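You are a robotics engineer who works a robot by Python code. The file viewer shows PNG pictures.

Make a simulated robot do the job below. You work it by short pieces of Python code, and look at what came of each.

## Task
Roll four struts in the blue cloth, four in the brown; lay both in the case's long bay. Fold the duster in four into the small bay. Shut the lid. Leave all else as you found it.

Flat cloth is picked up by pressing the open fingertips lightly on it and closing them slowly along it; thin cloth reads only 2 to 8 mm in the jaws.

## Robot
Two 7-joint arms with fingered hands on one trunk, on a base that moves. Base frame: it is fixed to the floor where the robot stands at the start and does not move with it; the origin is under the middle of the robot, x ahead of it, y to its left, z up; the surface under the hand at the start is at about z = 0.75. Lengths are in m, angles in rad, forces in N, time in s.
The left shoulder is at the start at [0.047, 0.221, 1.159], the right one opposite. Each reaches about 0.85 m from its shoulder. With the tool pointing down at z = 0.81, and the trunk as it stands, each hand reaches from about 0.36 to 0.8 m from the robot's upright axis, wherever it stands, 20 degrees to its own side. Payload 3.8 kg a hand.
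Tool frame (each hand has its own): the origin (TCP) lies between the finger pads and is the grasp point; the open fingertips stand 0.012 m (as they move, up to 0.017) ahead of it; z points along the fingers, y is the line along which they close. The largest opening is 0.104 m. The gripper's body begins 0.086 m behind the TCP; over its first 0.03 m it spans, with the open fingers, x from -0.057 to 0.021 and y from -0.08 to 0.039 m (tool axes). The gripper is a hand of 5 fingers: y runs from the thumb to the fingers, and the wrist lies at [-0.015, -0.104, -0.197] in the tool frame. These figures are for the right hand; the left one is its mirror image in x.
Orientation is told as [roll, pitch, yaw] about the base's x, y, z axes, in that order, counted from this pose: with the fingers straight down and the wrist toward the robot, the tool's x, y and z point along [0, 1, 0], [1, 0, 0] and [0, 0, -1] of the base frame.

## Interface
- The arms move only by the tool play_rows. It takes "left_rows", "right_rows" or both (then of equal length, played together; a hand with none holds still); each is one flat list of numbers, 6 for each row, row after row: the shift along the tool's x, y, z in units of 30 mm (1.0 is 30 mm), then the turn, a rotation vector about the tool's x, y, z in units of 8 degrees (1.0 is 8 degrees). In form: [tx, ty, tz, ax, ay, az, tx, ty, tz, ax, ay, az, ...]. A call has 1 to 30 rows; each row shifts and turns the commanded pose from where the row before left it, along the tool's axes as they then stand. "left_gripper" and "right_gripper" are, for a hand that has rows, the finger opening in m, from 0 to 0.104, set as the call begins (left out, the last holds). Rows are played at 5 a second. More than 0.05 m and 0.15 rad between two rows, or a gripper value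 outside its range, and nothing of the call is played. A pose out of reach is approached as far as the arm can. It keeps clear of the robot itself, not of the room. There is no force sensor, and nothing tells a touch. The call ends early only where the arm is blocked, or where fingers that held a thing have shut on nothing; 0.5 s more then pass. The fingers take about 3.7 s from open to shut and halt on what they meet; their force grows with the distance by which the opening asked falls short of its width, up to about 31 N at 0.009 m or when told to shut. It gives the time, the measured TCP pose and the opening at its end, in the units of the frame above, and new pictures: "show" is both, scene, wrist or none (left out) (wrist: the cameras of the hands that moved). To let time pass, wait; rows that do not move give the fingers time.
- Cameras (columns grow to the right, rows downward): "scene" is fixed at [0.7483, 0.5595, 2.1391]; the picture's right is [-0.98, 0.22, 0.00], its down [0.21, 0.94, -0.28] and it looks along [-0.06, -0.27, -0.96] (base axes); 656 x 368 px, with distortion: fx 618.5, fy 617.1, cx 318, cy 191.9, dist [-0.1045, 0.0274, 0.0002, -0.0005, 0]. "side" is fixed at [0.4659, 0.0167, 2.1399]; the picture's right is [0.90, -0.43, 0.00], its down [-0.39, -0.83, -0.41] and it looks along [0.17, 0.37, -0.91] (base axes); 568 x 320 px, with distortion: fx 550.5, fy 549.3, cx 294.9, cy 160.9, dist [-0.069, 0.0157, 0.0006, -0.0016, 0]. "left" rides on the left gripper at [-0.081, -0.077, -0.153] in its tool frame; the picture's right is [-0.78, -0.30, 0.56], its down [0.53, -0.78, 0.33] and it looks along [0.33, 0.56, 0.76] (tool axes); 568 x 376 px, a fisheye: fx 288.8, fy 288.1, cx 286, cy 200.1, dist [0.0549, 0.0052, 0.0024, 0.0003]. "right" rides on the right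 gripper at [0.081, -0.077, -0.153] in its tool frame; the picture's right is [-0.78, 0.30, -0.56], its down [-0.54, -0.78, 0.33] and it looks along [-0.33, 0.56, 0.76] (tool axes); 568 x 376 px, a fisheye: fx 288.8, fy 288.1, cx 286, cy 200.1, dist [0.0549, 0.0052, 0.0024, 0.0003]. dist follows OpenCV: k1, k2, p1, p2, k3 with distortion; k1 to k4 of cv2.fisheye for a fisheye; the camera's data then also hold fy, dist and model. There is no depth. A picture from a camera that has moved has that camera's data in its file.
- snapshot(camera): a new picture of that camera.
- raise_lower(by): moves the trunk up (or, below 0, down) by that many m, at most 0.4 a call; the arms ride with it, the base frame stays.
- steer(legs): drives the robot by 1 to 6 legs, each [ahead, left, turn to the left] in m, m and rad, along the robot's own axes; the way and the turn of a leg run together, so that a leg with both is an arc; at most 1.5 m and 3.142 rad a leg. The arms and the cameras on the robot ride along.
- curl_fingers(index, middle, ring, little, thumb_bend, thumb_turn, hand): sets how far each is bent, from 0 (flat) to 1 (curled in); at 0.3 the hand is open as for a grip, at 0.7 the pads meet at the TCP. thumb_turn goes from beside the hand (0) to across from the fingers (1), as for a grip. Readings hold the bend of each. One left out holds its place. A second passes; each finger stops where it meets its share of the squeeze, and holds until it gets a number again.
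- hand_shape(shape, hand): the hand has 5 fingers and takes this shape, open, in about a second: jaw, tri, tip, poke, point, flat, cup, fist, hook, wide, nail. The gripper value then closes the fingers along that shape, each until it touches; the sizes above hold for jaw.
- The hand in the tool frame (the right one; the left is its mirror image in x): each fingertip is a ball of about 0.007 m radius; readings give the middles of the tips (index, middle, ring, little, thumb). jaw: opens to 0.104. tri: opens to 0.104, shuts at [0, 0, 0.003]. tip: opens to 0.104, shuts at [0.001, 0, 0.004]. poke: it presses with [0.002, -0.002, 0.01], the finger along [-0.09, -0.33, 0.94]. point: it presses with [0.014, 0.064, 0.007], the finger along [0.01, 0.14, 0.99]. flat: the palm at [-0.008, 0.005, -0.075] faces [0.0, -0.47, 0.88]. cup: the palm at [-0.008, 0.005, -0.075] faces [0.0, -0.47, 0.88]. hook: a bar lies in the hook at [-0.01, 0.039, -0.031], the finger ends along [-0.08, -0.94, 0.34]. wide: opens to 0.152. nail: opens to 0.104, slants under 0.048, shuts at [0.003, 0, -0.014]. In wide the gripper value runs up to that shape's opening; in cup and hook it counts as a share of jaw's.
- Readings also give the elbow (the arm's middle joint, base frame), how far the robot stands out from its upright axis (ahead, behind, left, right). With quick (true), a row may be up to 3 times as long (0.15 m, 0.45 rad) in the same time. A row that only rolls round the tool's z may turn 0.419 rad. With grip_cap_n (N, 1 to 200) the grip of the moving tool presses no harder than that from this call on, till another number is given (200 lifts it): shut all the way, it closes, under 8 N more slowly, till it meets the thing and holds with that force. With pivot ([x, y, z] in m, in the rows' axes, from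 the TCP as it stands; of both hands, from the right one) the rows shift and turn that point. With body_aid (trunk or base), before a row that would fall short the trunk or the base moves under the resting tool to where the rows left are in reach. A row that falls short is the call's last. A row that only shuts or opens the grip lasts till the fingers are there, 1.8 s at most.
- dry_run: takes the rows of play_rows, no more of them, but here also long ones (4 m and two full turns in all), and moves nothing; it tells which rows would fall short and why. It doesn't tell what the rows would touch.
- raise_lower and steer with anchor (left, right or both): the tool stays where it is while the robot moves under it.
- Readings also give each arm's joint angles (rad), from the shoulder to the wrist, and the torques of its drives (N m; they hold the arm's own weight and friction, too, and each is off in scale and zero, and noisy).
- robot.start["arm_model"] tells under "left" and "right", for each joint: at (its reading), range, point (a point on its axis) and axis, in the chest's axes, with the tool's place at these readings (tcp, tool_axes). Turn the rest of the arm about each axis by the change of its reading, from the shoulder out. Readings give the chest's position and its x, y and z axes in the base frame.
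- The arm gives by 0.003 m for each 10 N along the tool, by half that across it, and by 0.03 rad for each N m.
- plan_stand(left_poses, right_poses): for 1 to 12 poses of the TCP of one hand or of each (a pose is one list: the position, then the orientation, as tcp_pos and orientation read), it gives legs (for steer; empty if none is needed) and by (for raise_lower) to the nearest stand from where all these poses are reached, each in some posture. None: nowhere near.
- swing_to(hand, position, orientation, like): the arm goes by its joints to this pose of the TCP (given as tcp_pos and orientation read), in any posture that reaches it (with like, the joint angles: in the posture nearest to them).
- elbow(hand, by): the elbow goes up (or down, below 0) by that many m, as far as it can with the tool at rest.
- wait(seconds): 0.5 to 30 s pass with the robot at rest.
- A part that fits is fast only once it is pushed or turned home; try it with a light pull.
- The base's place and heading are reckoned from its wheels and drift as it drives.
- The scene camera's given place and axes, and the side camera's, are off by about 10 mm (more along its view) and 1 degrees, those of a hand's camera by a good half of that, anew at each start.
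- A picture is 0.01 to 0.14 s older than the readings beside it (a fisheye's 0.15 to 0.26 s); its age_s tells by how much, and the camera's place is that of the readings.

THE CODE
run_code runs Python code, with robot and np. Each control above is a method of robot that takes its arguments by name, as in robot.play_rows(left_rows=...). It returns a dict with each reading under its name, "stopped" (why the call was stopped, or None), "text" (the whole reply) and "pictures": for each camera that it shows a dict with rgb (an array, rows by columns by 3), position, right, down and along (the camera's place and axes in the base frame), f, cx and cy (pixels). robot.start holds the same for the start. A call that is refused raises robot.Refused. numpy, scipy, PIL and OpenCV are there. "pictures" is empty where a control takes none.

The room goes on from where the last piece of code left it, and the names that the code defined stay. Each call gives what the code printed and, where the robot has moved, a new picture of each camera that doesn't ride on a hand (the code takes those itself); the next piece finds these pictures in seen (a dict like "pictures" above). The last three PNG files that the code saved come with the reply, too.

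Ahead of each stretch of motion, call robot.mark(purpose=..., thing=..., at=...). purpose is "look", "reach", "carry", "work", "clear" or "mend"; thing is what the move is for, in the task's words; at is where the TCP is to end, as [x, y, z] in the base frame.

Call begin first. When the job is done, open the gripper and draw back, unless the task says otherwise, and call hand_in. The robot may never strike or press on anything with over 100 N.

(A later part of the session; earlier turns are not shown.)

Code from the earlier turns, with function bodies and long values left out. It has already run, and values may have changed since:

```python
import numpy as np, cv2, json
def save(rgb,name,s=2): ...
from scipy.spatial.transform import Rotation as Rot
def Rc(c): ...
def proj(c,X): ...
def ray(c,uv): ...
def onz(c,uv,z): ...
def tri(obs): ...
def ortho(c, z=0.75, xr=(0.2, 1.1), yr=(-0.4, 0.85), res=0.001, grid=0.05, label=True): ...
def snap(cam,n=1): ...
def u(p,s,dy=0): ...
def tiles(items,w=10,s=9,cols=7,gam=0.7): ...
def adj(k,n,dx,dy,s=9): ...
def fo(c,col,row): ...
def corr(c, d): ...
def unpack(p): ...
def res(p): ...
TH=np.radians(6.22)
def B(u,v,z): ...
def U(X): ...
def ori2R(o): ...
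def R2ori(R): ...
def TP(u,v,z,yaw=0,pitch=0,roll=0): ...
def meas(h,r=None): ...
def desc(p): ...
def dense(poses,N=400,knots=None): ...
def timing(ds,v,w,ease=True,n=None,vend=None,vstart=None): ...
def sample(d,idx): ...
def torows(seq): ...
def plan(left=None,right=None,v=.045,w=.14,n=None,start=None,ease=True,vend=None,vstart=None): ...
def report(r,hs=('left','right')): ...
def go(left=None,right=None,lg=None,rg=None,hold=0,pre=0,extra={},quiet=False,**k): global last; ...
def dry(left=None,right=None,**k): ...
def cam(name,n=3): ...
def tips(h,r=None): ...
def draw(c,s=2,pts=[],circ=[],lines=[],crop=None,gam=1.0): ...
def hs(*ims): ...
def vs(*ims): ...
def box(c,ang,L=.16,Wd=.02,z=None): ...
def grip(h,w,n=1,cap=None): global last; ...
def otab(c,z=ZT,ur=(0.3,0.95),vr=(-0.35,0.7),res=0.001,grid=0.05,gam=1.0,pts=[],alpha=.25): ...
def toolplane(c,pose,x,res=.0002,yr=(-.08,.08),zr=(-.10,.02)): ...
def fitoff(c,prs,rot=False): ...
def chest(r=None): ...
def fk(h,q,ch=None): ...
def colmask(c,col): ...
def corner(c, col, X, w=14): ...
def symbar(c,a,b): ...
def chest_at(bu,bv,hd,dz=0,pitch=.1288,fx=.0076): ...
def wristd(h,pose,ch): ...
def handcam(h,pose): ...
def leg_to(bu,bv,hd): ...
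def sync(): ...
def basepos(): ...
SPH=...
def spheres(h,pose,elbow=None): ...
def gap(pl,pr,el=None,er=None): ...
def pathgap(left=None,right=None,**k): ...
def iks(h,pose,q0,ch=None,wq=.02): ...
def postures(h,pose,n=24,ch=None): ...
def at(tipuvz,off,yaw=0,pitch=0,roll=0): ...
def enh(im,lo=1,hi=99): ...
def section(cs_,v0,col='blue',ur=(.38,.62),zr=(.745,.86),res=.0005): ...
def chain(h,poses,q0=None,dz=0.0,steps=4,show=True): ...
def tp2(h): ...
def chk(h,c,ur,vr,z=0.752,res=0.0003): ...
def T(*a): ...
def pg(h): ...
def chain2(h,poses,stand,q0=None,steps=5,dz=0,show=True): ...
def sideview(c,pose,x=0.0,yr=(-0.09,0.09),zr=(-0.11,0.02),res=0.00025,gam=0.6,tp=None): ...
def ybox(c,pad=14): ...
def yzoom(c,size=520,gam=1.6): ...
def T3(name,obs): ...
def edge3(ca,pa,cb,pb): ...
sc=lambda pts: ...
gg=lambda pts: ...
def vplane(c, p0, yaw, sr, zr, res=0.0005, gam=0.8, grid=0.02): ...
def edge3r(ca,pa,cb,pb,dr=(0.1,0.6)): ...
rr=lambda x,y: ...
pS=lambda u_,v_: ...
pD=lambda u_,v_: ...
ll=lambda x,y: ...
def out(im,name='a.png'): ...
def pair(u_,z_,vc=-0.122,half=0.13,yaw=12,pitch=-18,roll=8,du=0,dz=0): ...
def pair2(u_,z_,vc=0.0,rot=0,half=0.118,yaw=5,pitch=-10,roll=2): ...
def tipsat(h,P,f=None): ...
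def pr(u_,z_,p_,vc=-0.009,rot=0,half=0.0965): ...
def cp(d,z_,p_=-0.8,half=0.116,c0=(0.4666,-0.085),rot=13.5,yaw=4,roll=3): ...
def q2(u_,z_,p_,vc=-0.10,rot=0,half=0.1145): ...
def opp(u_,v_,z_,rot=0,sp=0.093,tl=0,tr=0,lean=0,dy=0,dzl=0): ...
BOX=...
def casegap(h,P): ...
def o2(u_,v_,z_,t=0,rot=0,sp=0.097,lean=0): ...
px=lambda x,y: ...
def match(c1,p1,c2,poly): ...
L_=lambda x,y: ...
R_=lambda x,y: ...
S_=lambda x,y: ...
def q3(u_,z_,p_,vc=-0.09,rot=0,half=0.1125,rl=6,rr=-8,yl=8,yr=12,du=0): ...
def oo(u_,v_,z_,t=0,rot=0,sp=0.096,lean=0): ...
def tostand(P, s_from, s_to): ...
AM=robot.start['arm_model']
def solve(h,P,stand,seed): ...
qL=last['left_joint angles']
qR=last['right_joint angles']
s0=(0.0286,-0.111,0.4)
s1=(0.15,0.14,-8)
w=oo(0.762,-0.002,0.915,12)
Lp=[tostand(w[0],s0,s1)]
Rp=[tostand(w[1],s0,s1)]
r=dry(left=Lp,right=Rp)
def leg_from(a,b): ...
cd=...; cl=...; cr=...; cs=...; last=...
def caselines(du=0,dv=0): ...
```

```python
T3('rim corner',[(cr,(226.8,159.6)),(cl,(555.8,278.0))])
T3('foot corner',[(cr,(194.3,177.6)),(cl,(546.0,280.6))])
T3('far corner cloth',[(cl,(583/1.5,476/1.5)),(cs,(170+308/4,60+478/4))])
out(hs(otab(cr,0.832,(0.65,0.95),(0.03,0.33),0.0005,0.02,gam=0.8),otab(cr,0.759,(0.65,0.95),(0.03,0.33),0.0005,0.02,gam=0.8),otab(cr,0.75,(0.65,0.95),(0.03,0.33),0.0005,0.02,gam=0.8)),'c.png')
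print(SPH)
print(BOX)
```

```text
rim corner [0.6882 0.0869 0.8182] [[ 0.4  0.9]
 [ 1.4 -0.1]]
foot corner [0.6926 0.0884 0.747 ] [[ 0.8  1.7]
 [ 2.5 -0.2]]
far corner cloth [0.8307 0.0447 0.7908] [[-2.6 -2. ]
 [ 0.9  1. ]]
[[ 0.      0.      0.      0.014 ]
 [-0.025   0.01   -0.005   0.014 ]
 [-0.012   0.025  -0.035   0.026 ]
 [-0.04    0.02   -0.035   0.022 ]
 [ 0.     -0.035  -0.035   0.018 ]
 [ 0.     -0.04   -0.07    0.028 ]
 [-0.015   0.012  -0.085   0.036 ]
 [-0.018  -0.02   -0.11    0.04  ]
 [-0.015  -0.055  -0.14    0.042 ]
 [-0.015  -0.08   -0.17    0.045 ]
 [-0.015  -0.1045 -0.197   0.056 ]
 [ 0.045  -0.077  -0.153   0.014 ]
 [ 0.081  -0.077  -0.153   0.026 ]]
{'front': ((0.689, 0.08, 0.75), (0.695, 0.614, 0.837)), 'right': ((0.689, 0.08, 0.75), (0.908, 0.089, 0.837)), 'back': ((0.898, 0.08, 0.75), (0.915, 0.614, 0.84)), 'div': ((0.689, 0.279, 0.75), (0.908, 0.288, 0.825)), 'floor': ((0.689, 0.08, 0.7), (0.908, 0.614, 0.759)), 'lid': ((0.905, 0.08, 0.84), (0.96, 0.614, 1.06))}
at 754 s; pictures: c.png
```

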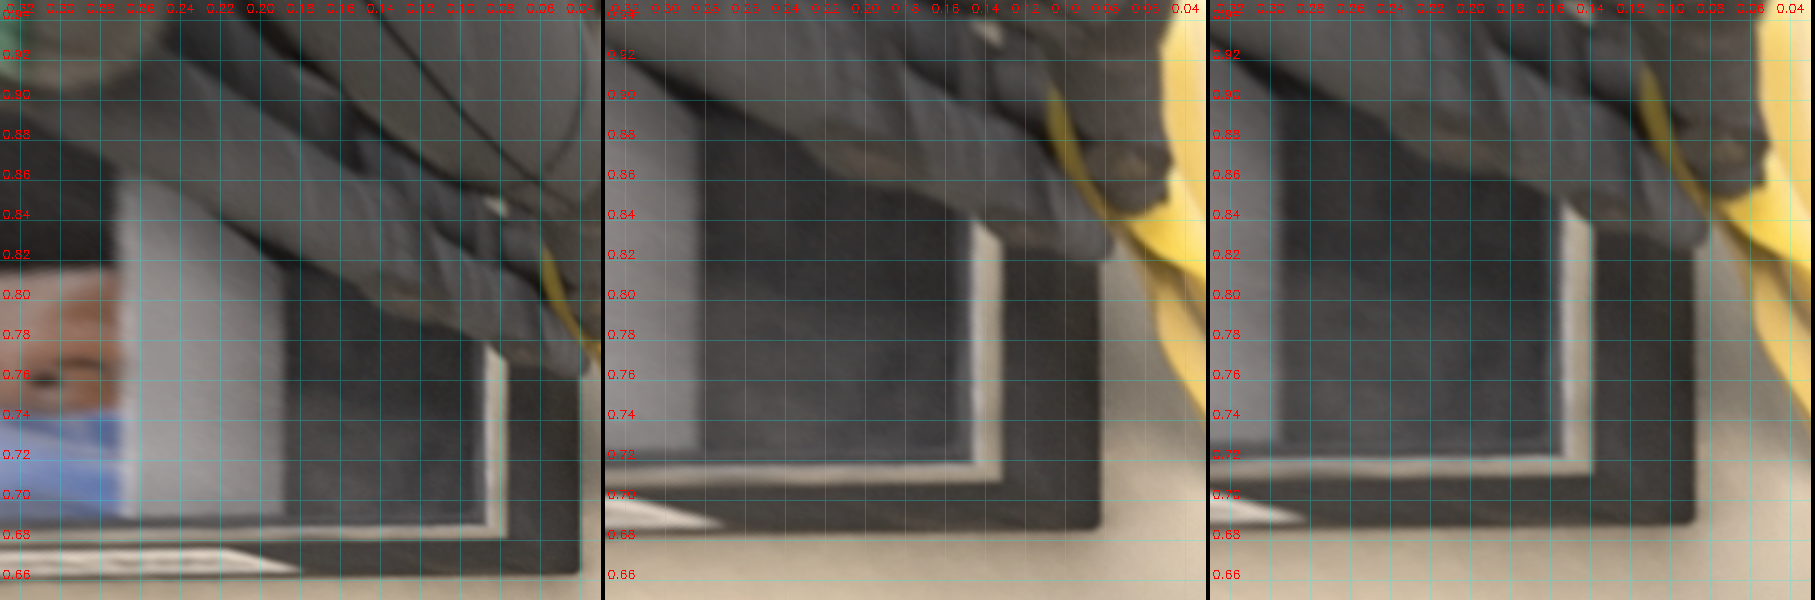

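```python
BOX={'front': ((0.688, 0.087, 0.75), (0.697, 0.62, 0.826)), 'right': ((0.688, 0.087, 0.75), (0.908, 0.096, 0.826)), 'back': ((0.897, 0.087, 0.75), (0.915, 0.62, 0.835)), 'div': ((0.689, 0.283, 0.75), (0.908, 0.292, 0.823)), 'floor': ((0.689, 0.08, 0.7), (0.908, 0.62, 0.759)), 'lid': ((0.905, 0.087, 0.835), (0.96, 0.62, 1.06))}
W=[oo(0.778,0.04,0.897,13),oo(0.788,0.09,0.884,13),oo(0.791,0.14,0.864,12),oo(0.791,0.17,0.845,12)]
W2=[oo(0.791,0.197,0.818,12),oo(0.791,0.222,0.787,12)]
for w in W+W2: print(gap(*w),casegap('left',w[0]),casegap('right',w[1]))
Lp=[w[0] for w in W];Rp=[w[1] for w in W]
chain('left',[w[0] for w in W+W2]);chain('right',[w[1] for w in W+W2])
r=dry(left=[w[0] for w in W+W2],right=[w[1] for w in W+W2])
if 'every row' in r['text']:
    robot.mark(purpose='carry',thing='duster (over the rim into the small bay)',at=list(map(float,W2[-1][0][0])))
    go(left=Lp,right=Rp,v=0.014)
    print(pg('left'),pg('right'))
    cl=cam('left',2);cr=cam('right',2);cs=cam('scene',4);cd=cam('side',4)
    out(hs(draw(cl,1.5,gam=0.8),draw(cr,1.5,gam=0.8)),'a.png')
    out(hs(draw(cs,4,crop=(170,90,400,320),gam=0.8),draw(cd,4,crop=(280,160,500,320),gam=0.8)),'b.png')
```

```text
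(0.008, (5, 3)) {'front': (0.141, 0), 'right': (0.071, 0), 'back': (0.091, 1), 'div': (0.216, 4), 'floor': (0.13, 0), 'lid': (0.054, 7)} {'front': (0.077, 0), 'right': (0.071, 0), 'back': (0.152, 1), 'div': (0.218, 2), 'floor': (0.13, 0), 'lid': (0.127, 3)}
(0.008, (5, 3)) {'front': (0.137, 0), 'right': (0.044, 0), 'back': (0.058, 1), 'div': (0.166, 4), 'floor': (0.111, 0), 'lid': (0.021, 3)} {'front': (0.058, 0), 'right': (0.044, 0), 'back': (0.133, 1), 'div': (0.168, 2), 'floor': (0.111, 0), 'lid': (0.114, 3)}
(0.008, (5, 3)) {'front': (0.133, 0), 'right': (0.044, 0), 'back': (0.039, 1), 'div': (0.113, 4), 'floor': (0.091, 0), 'lid': (0.014, 3)} {'front': (0.046, 0), 'right': (0.044, 0), 'back': (0.122, 3), 'div': (0.115, 2), 'floor': (0.091, 0), 'lid': (0.11, 3)}
(0.008, (5, 3)) {'front': (0.123, 12), 'right': (0.049, 2), 'back': (0.027, 1), 'div': (0.077, 4), 'floor': (0.072, 0), 'lid': (0.014, 3)} {'front': (0.036, 0), 'right': (0.048, 4), 'back': (0.114, 3), 'div': (0.079, 2), 'floor': (0.072, 0), 'lid': (0.11, 3)}
(0.008, (5, 3)) {'front': (0.097, 12), 'right': (0.056, 2), 'back': (0.017, 3), 'div': (0.04, 4), 'floor': (0.045, 0), 'lid': (0.014, 3)} {'front': (0.027, 4), 'right': (0.053, 4), 'back': (0.105, 3), 'div': (0.042, 2), 'floor': (0.045, 0), 'lid': (0.11, 3)}
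(0.008, (5, 3)) {'front': (0.067, 12), 'right': (0.075, 2), 'back': (0.006, 3), 'div': (0.008, 4), 'floor': (0.014, 0), 'lid': (0.014, 3)} {'front': (0.012, 5), 'right': (0.063, 5), 'back': (0.102, 3), 'div': (0.01, 2), 'floor': (0.014, 0), 'lid': (0.11, 3)}
l [0.826 0.04  0.897] err 0.0000 [ 1.47  0.2  -1.29  0.78  1.66 -0.99 -1.09] elb [0.52  0.336 1.101] wr [0.789 0.147 1.09 ]
l [0.836 0.09  0.884] err 0.0000 [ 1.43  0.3  -1.27  0.82  1.69 -1.   -1.17] elb [0.518 0.367 1.093] wr [0.799 0.197 1.077]
l [0.839 0.14  0.864] err 0.0000 [ 1.38  0.39 -1.24  0.83  1.73 -1.03 -1.26] elb [0.512 0.394 1.083] wr [0.806 0.247 1.058]
l [0.839 0.17  0.845] err 0.0000 [ 1.34  0.45 -1.22  0.84  1.75 -1.02 -1.32] elb [0.507 0.41  1.074] wr [0.806 0.277 1.039]
l [0.839 0.197 0.818] err 0.0000 [ 1.3   0.47 -1.21  0.81  1.78 -1.01 -1.41] elb [0.501 0.418 1.063] wr [0.806 0.304 1.012]
l [0.839 0.222 0.787] err 0.0001 [ 1.25  0.47 -1.18  0.73  1.81 -1.01 -1.53] elb [0.497 0.418 1.052] wr [0.806 0.329 0.981]
r [0.73  0.04  0.897] err 0.0000 [ 1.39  0.48 -1.3   1.31  1.68 -1.06 -1.13] elb [ 0.41  -0.235  1.085] wr [ 0.69  -0.062  1.092]
r [0.74  0.09  0.884] err 0.0000 [ 1.39  0.34 -1.33  1.21  1.64 -1.01 -1.09] elb [ 0.428 -0.197  1.081] wr [ 0.7   -0.012  1.079]
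r [0.743 0.14  0.864] err 0.0000 [ 1.38  0.19 -1.36  1.08  1.62 -0.98 -1.07] elb [ 0.44  -0.155  1.076] wr [0.706 0.038 1.06 ]
r [0.743 0.17  0.845] err 0.0000 [ 1.36  0.09 -1.38  0.99  1.6  -0.94 -1.08] elb [ 0.443 -0.128  1.069] wr [0.706 0.068 1.041]
r [0.743 0.197 0.818] err 0.0000 [ 1.33 -0.01 -1.39  0.86  1.59 -0.9  -1.11] elb [ 0.443 -0.097  1.06 ] wr [0.706 0.095 1.014]
r [0.743 0.222 0.787] err 0.0001 [ 1.29 -0.14 -1.39  0.67  1.6  -0.85 -1.2 ] elb [ 0.438 -0.058  1.052] wr [0.706 0.12  0.983]
9 rows: every row is in reach
left fingertips at the last pose, as now bent (base frame): [[0.804, 0.308, 0.782], [0.819, 0.311, 0.786], [0.837, 0.314, 0.795], [0.849, 0.314, 0.81], [0.807, 0.322, 0.784]]
right fingertips at the last pose, as now bent (base frame): [[0.709, 0.305, 0.782], [0.725, 0.307, 0.787], [0.741, 0.305, 0.795], [0.752, 0.308, 0.811], [0.717, 0.293, 0.787]]
rows 14 t=758.5 stopped=None
  left uvz [0.8387 0.1698 0.8462] yaw -89.9 pitch -0.8 roll 14.3 | err(mm) [-0.3 -0.2  1.2] w 0.0 elbow [0.504 0.41  1.072] q [1.333, 0.447, -1.199, 0.848, 1.731, -1.026, -1.321]
  right uvz [0.7423 0.1705 0.846 ] yaw 89.8 pitch 0.3 roll -15.0 | err(mm) [-0.7  0.5  1. ] w 0.0 elbow [ 0.441 -0.129  1.067] q [1.353, 0.091, -1.36, 0.99, 1.58, -0.944, -1.072]
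(np.float64(0.0135), np.float64(0.012)) (np.float64(0.0126), np.float64(0.0121))
at 759 s; pictures: scene, side, a.png, b.png
```

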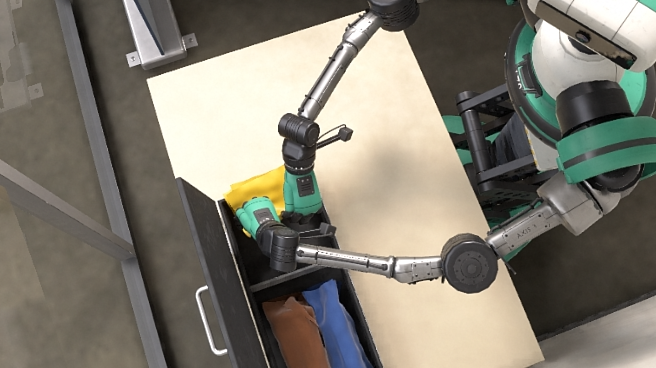

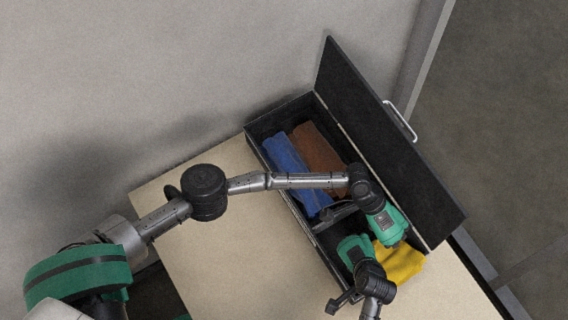

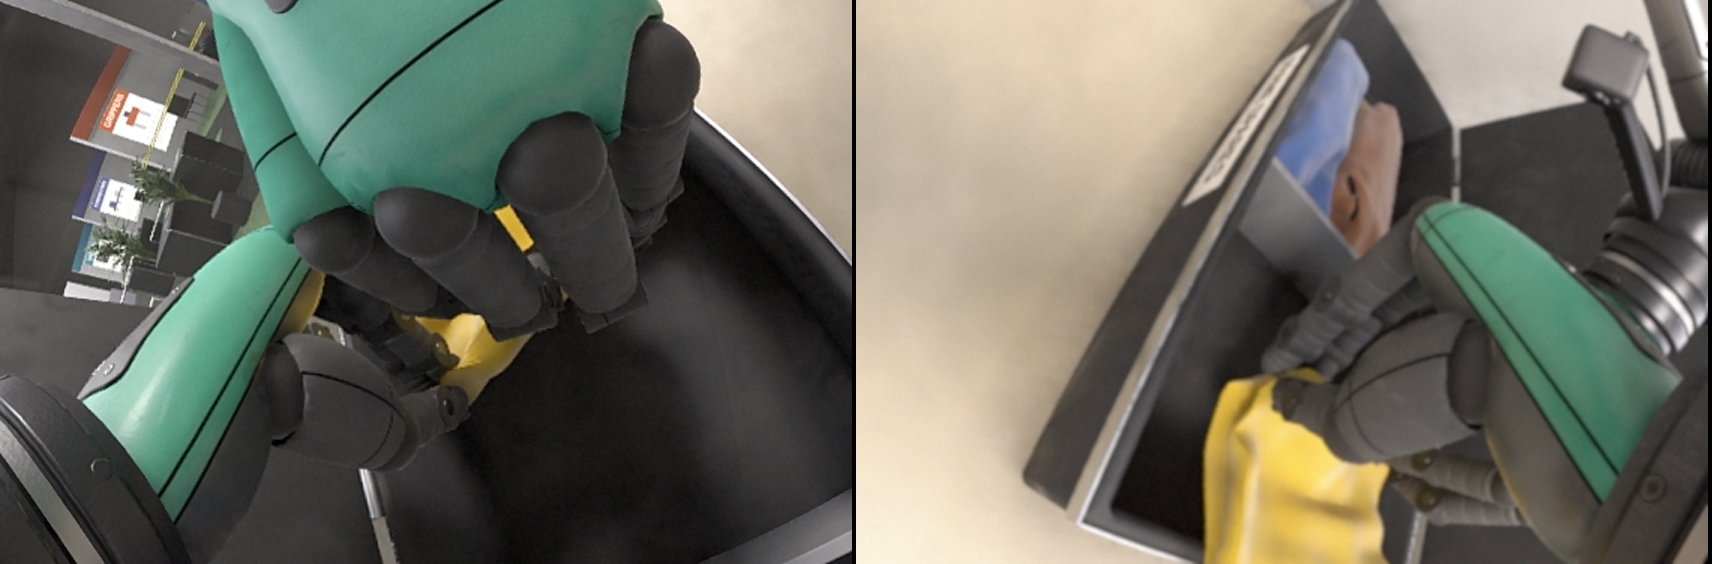

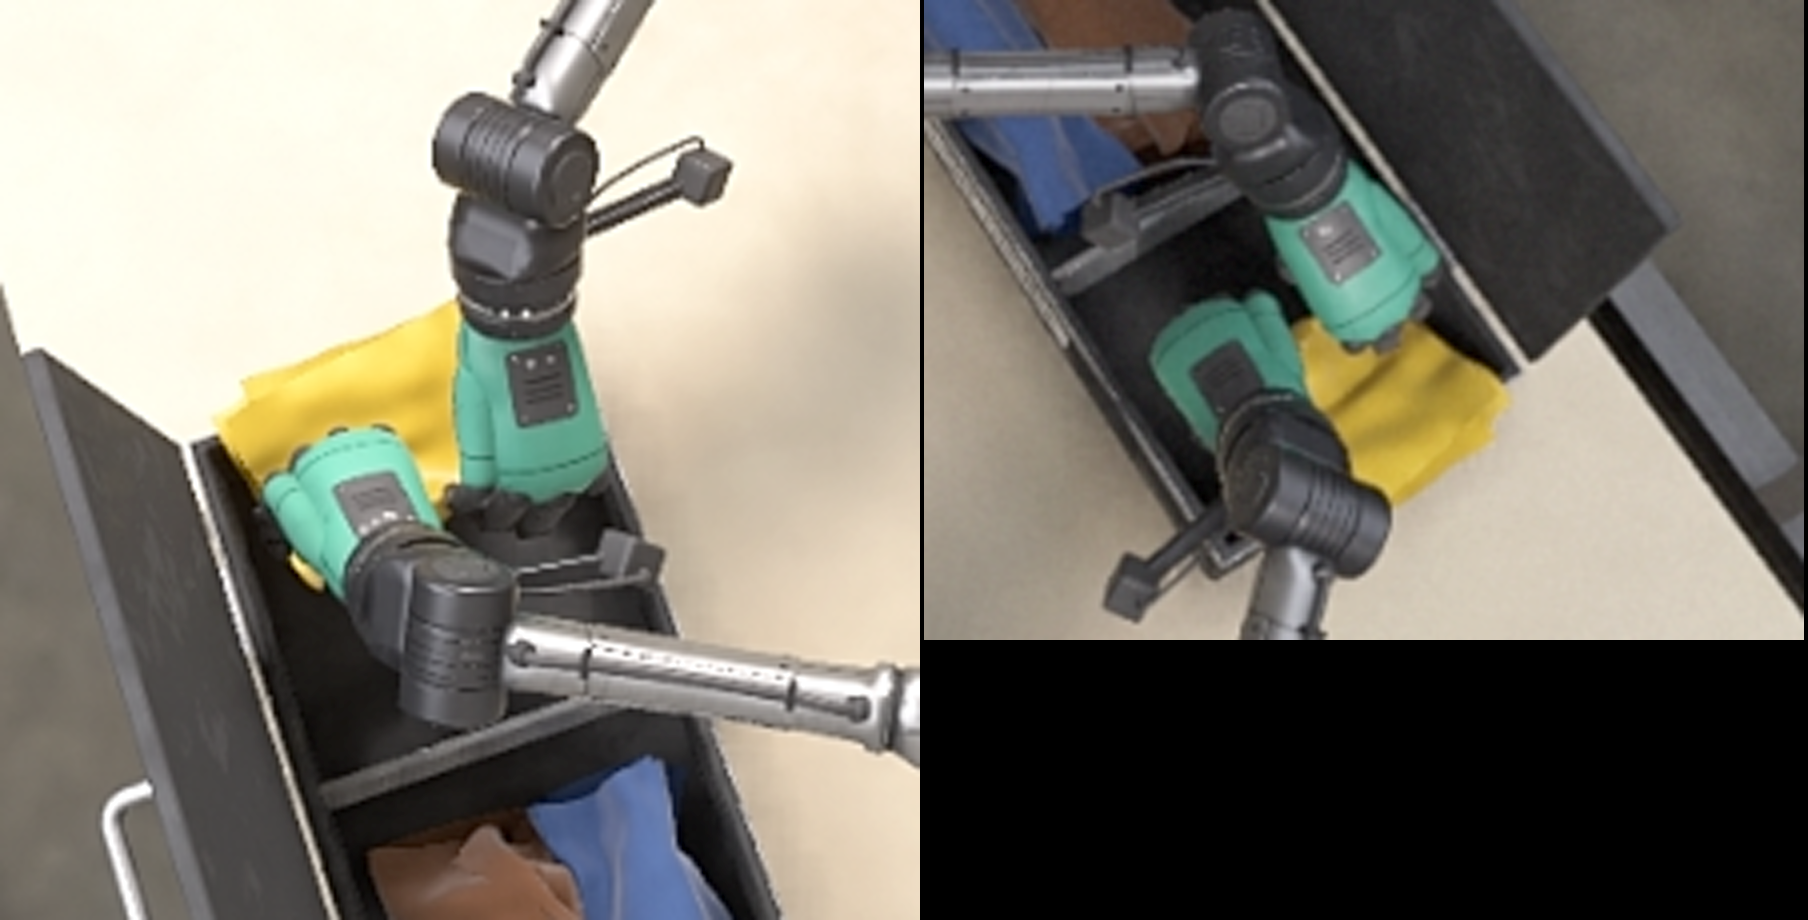

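```python
out(hs(otab(cs,0.823,(0.66,0.94),(0.0,0.31),0.0005,0.02,gam=0.9),otab(cd,0.823,(0.66,0.94),(0.0,0.31),0.0005,0.02,gam=0.8),otab(cr,0.823,(0.66,0.94),(0.0,0.31),0.0005,0.02,gam=0.9)),'a.png')
out(hs(otab(cl,0.759,(0.66,0.94),(0.05,0.36),0.0005,0.02,gam=0.6),otab(cl,0.821,(0.66,0.94),(0.05,0.36),0.0005,0.02,gam=0.6),otab(cr,0.759,(0.66,0.94),(0.05,0.36),0.0005,0.02,gam=0.6)),'b.png')
```

```text
at 759 s; pictures: a.png, b.png
```

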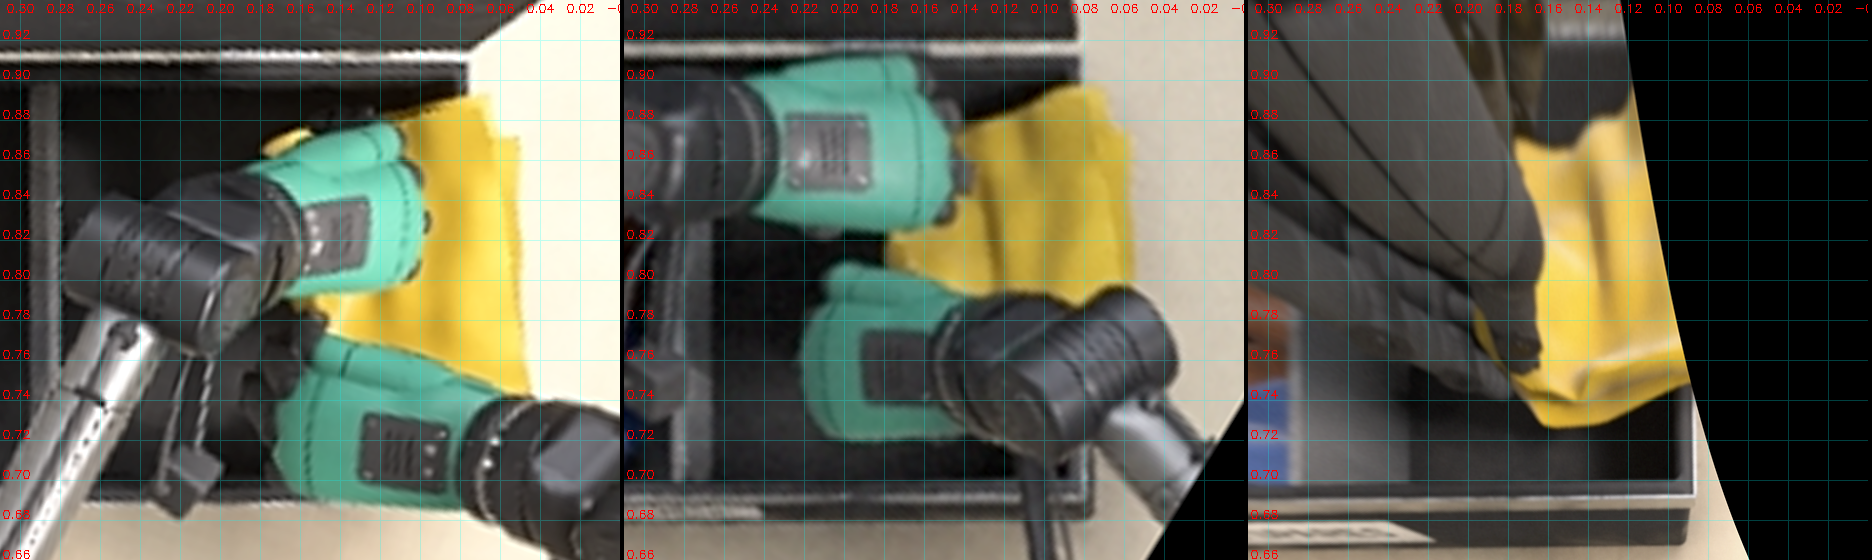

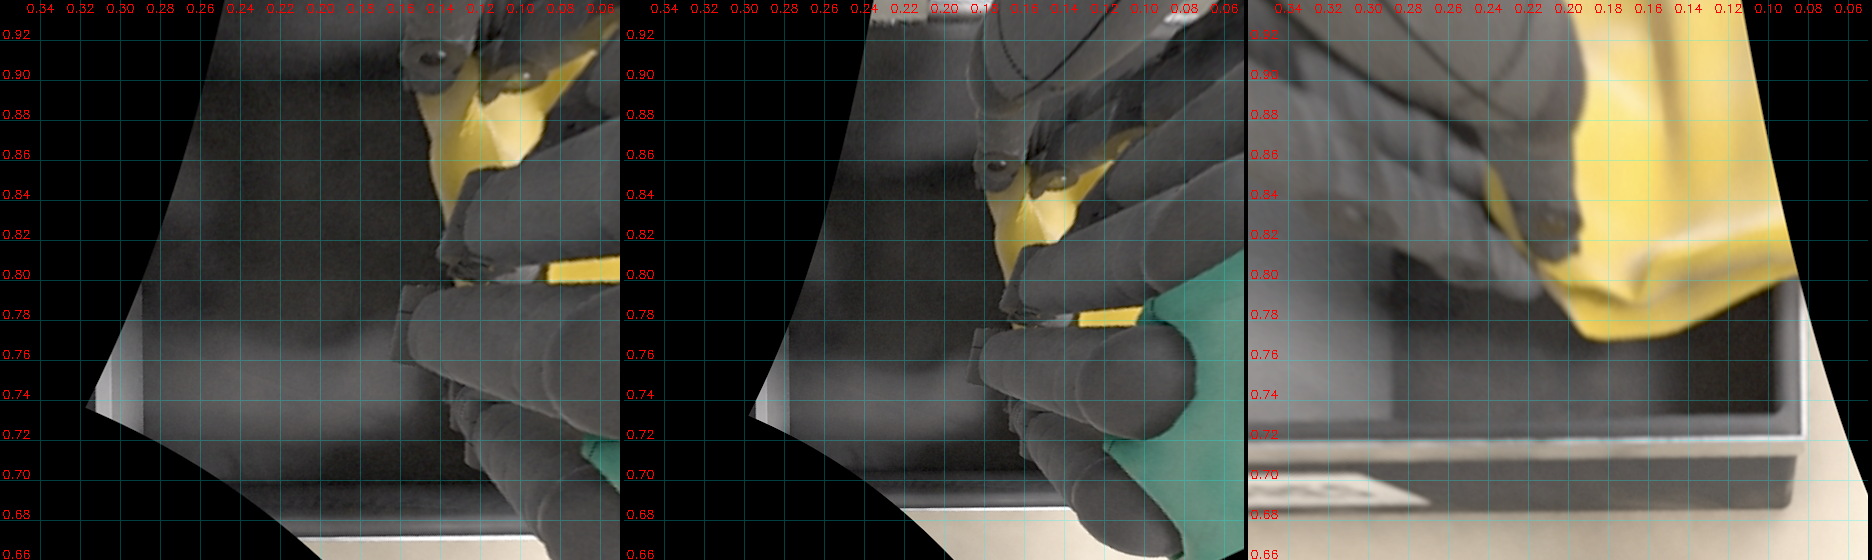

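```python
BOX['div']=((0.689, 0.287, 0.75), (0.908, 0.296, 0.823))
W2=[oo(0.787,0.203,0.82,11),oo(0.785,0.227,0.787,10)]
for w in W2: print(gap(*w),casegap('left',w[0]),casegap('right',w[1]))
Lp=[w[0] for w in W2];Rp=[w[1] for w in W2]
r=dry(left=Lp,right=Rp)
if 'every row' in r['text']:
    robot.mark(purpose='carry',thing='duster (down into the small bay)',at=list(map(float,W2[-1][0][0])))
    go(left=Lp,right=Rp,v=0.012,hold=1)
    print(pg('left'),pg('right'))
    cl=cam('left',2);cr=cam('right',2);cs=cam('scene',4);cd=cam('side',4)
    out(hs(draw(cl,1.5,gam=0.8),draw(cr,1.5,gam=0.8)),'a.png')
    out(hs(otab(cs,0.765,(0.66,0.94),(0.0,0.31),0.0005,0.02,gam=0.8),otab(cd,0.765,(0.66,0.94),(0.0,0.31),0.0005,0.02,gam=0.8),otab(cr,0.765,(0.66,0.94),(0.0,0.31),0.0005,0.02,gam=0.9)),'b.png')
```

```text
(0.009, (5, 3)) {'front': (0.1, 12), 'right': (0.062, 2), 'back': (0.02, 3), 'div': (0.04, 4), 'floor': (0.047, 0), 'lid': (0.017, 3)} {'front': (0.026, 4), 'right': (0.06, 4), 'back': (0.109, 3), 'div': (0.042, 2), 'floor': (0.047, 0), 'lid': (0.114, 3)}
(0.01, (5, 3)) {'front': (0.07, 12), 'right': (0.08, 2), 'back': (0.01, 3), 'div': (0.007, 4), 'floor': (0.014, 0), 'lid': (0.018, 3)} {'front': (0.01, 5), 'right': (0.068, 5), 'back': (0.107, 3), 'div': (0.009, 2), 'floor': (0.014, 0), 'lid': (0.115, 3)}
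5 rows: every row is in reach
left fingertips at the last pose, as now bent (base frame): [[0.798, 0.312, 0.783], [0.812, 0.316, 0.786], [0.83, 0.319, 0.794], [0.843, 0.318, 0.809], [0.8, 0.326, 0.784]]
right fingertips at the last pose, as now bent (base frame): [[0.702, 0.309, 0.782], [0.718, 0.311, 0.786], [0.734, 0.31, 0.794], [0.746, 0.312, 0.809], [0.711, 0.297, 0.786]]
rows 8 t=760.6 stopped=None
  left uvz [0.8324 0.2267 0.7874] yaw -90.0 pitch -0.7 roll 12.1 | err(mm) [-0.6 -0.3  0.4] w 0.0 elbow [0.494 0.418 1.051] q [1.239, 0.468, -1.143, 0.719, 1.787, -1.054, -1.517]
  right uvz [0.7363 0.2277 0.7877] yaw 90.0 pitch 0.4 roll -13.0 | err(mm) [-0.7  0.7  0.7] w 0.0 elbow [ 0.438 -0.052  1.057] q [1.312, -0.166, -1.442, 0.641, 1.676, -0.864, -1.203]
(np.float64(0.0135), np.float64(0.012)) (np.float64(0.0126), np.float64(0.0121))
at 761 s; pictures: scene, side, a.png, b.png
```

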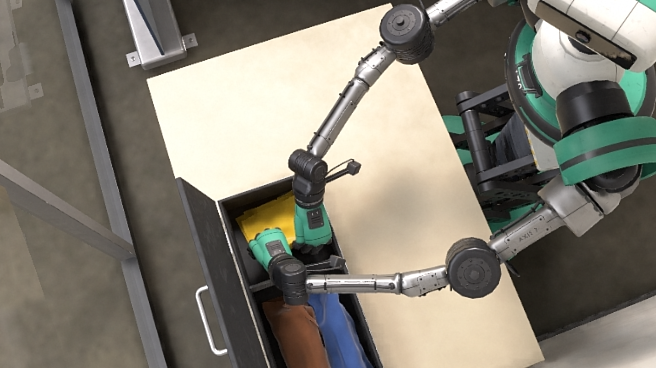

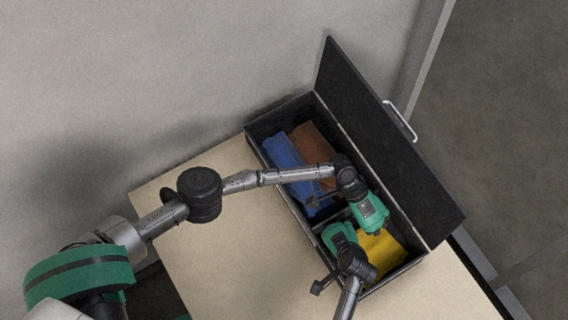

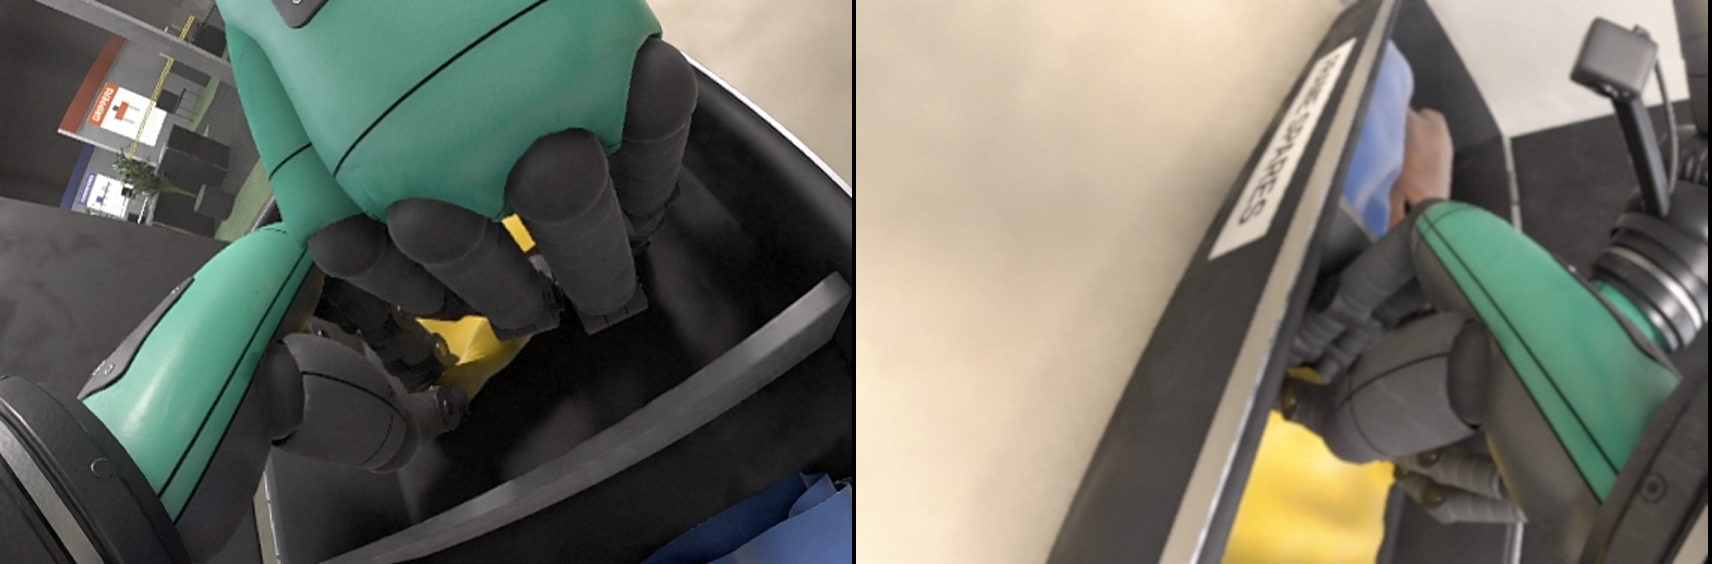

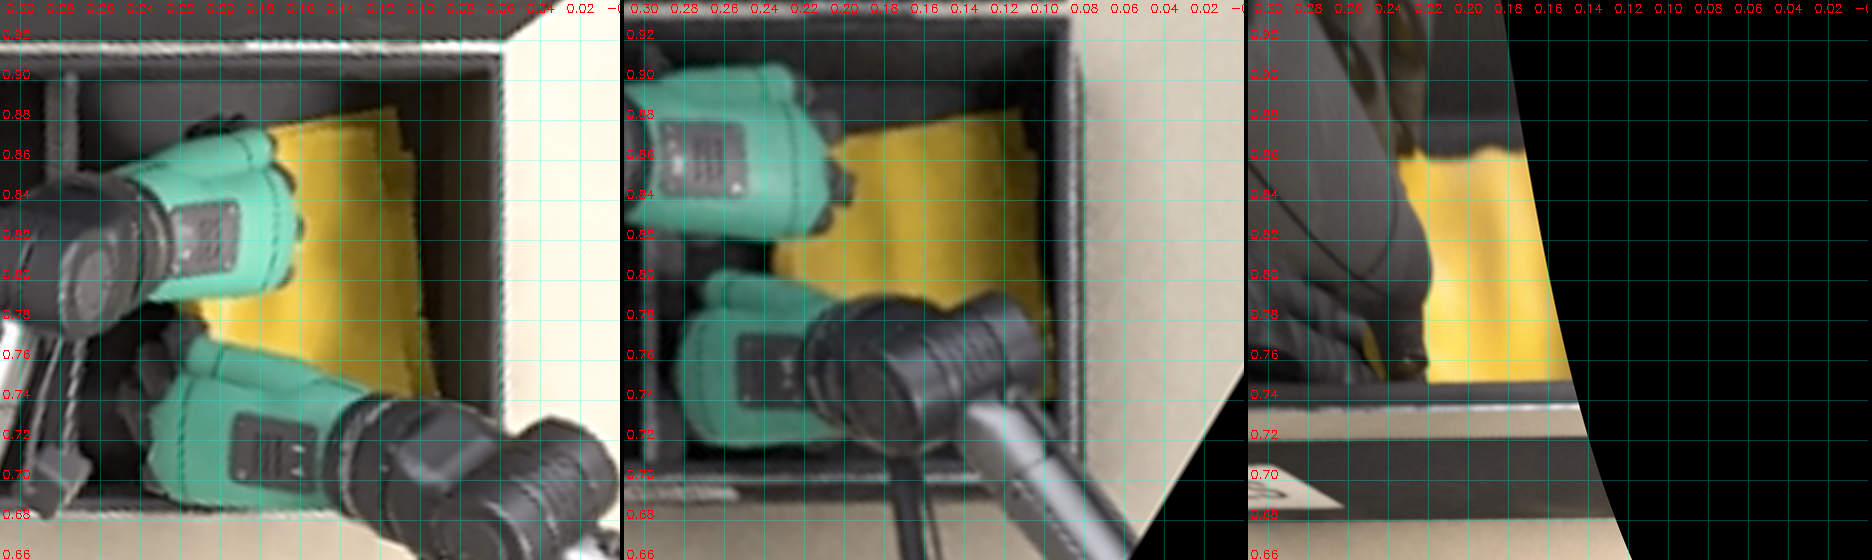

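```python
robot.mark(purpose='clear',thing='duster',at=list(map(float,oo(0.786,0.215,0.83,10)[0][0])))
W3=[oo(0.785,0.221,0.792,10),oo(0.785,0.219,0.803,10)]
go(left=[w[0] for w in W3],right=[w[1] for w in W3],lg=0.044,rg=0.044,pre=3,n=5,hold=1)
print(pg('left'),pg('right'))
cl=cam('left',2);cr=cam('right',2);cs=cam('scene',4);cd=cam('side',4)
out(hs(draw(cl,1.5,gam=0.8),draw(cr,1.5,gam=0.8)),'a.png')
out(hs(otab(cs,0.765,(0.66,0.94),(0.0,0.31),0.0005,0.02,gam=0.8),otab(cd,0.765,(0.66,0.94),(0.0,0.31),0.0005,0.02,gam=0.8),otab(cl,0.765,(0.66,0.94),(0.0,0.31),0.0005,0.02,gam=0.7)),'b.png')
```

```text
rows 9 t=763.5 stopped=None
  left uvz [0.8332 0.2188 0.8044] yaw -90.0 pitch -0.7 roll 12.1 | err(mm) [ 0.2 -0.2  1.4] w 0.0447 elbow [0.496 0.421 1.056] q [1.258, 0.48, -1.145, 0.766, 1.768, -1.065, -1.461]
  right uvz [0.7366 0.2197 0.8041] yaw 89.9 pitch 0.4 roll -13.0 | err(mm) [-0.4  0.7  1.1] w 0.0447 elbow [ 0.441 -0.069  1.062] q [1.335, -0.108, -1.438, 0.733, 1.66, -0.881, -1.147]
(np.float64(0.0601), np.float64(0.0603)) (np.float64(0.0601), np.float64(0.059))
at 763 s; pictures: scene, side, a.png, b.png
```

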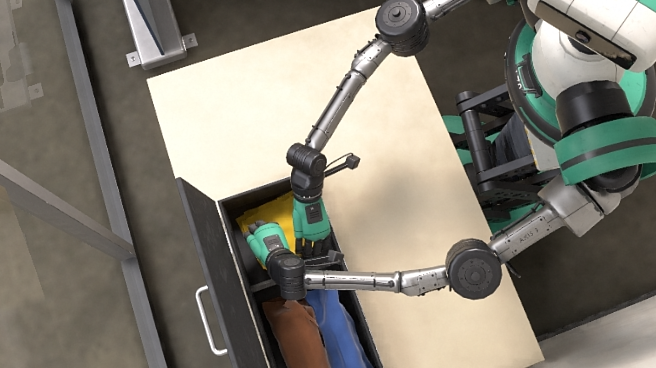

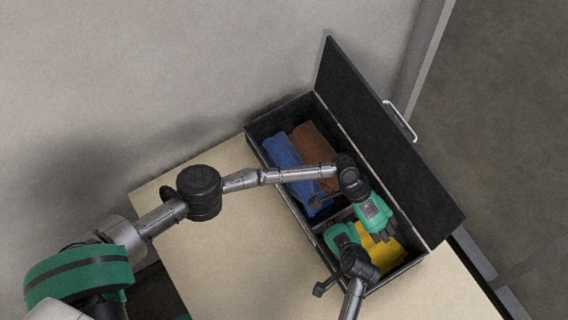

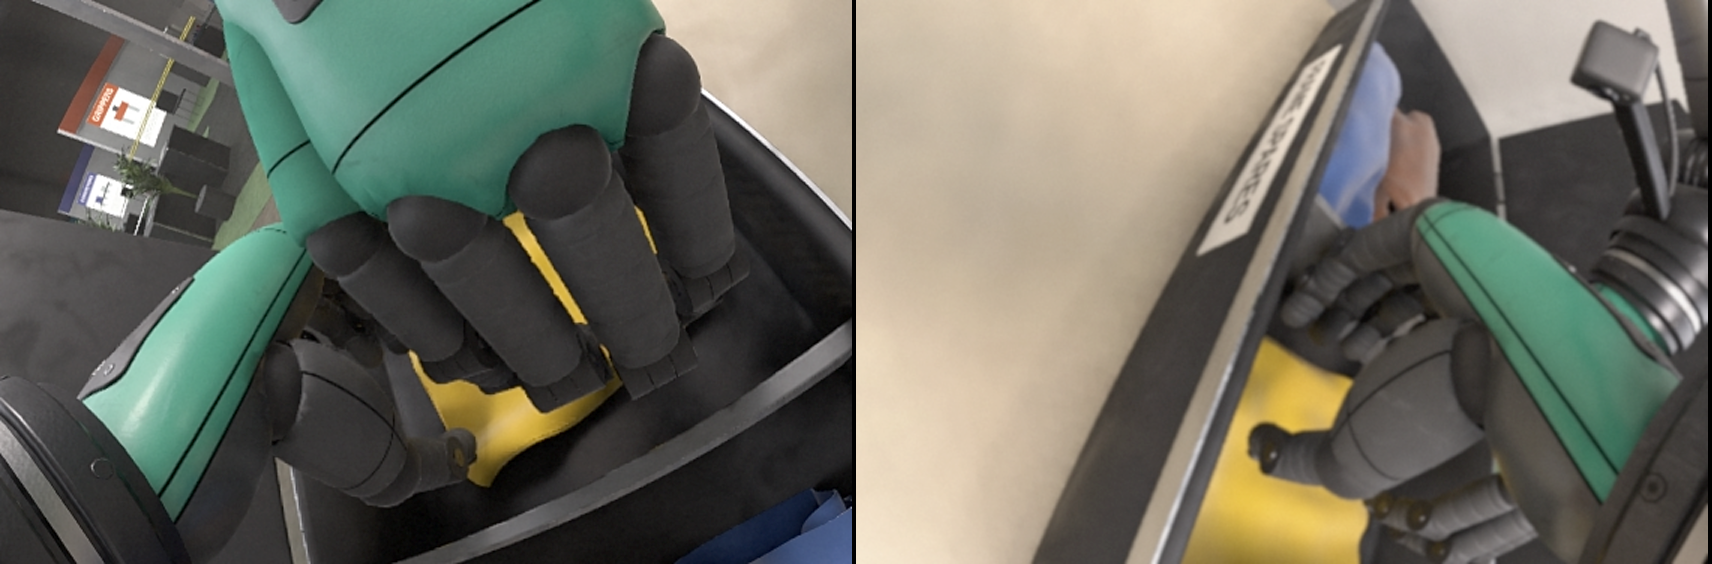

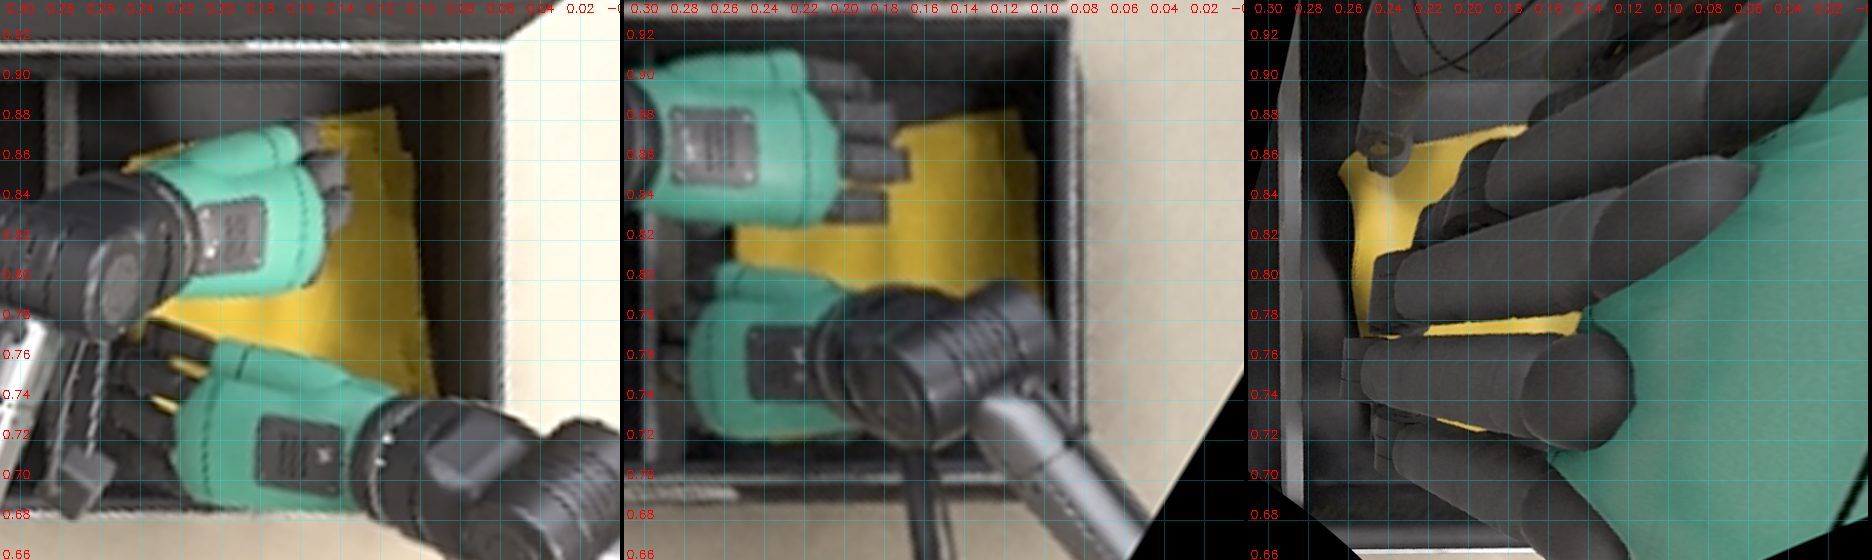

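```python
cs=cam('scene',6);cd=cam('side',6);cr=cam('right',3);cl=cam('left',3)
out(hs(draw(cs,8,crop=(165,165,265,275),gam=0.7),draw(cd,8,crop=(370,170,480,270),gam=0.6)),'a.png')
out(hs(draw(cs,8,crop=(180,270,280,368),gam=0.7),draw(cd,8,crop=(305,25,425,150),gam=0.6)),'b.png')
```

```text
at 763 s; pictures: a.png, b.png
```

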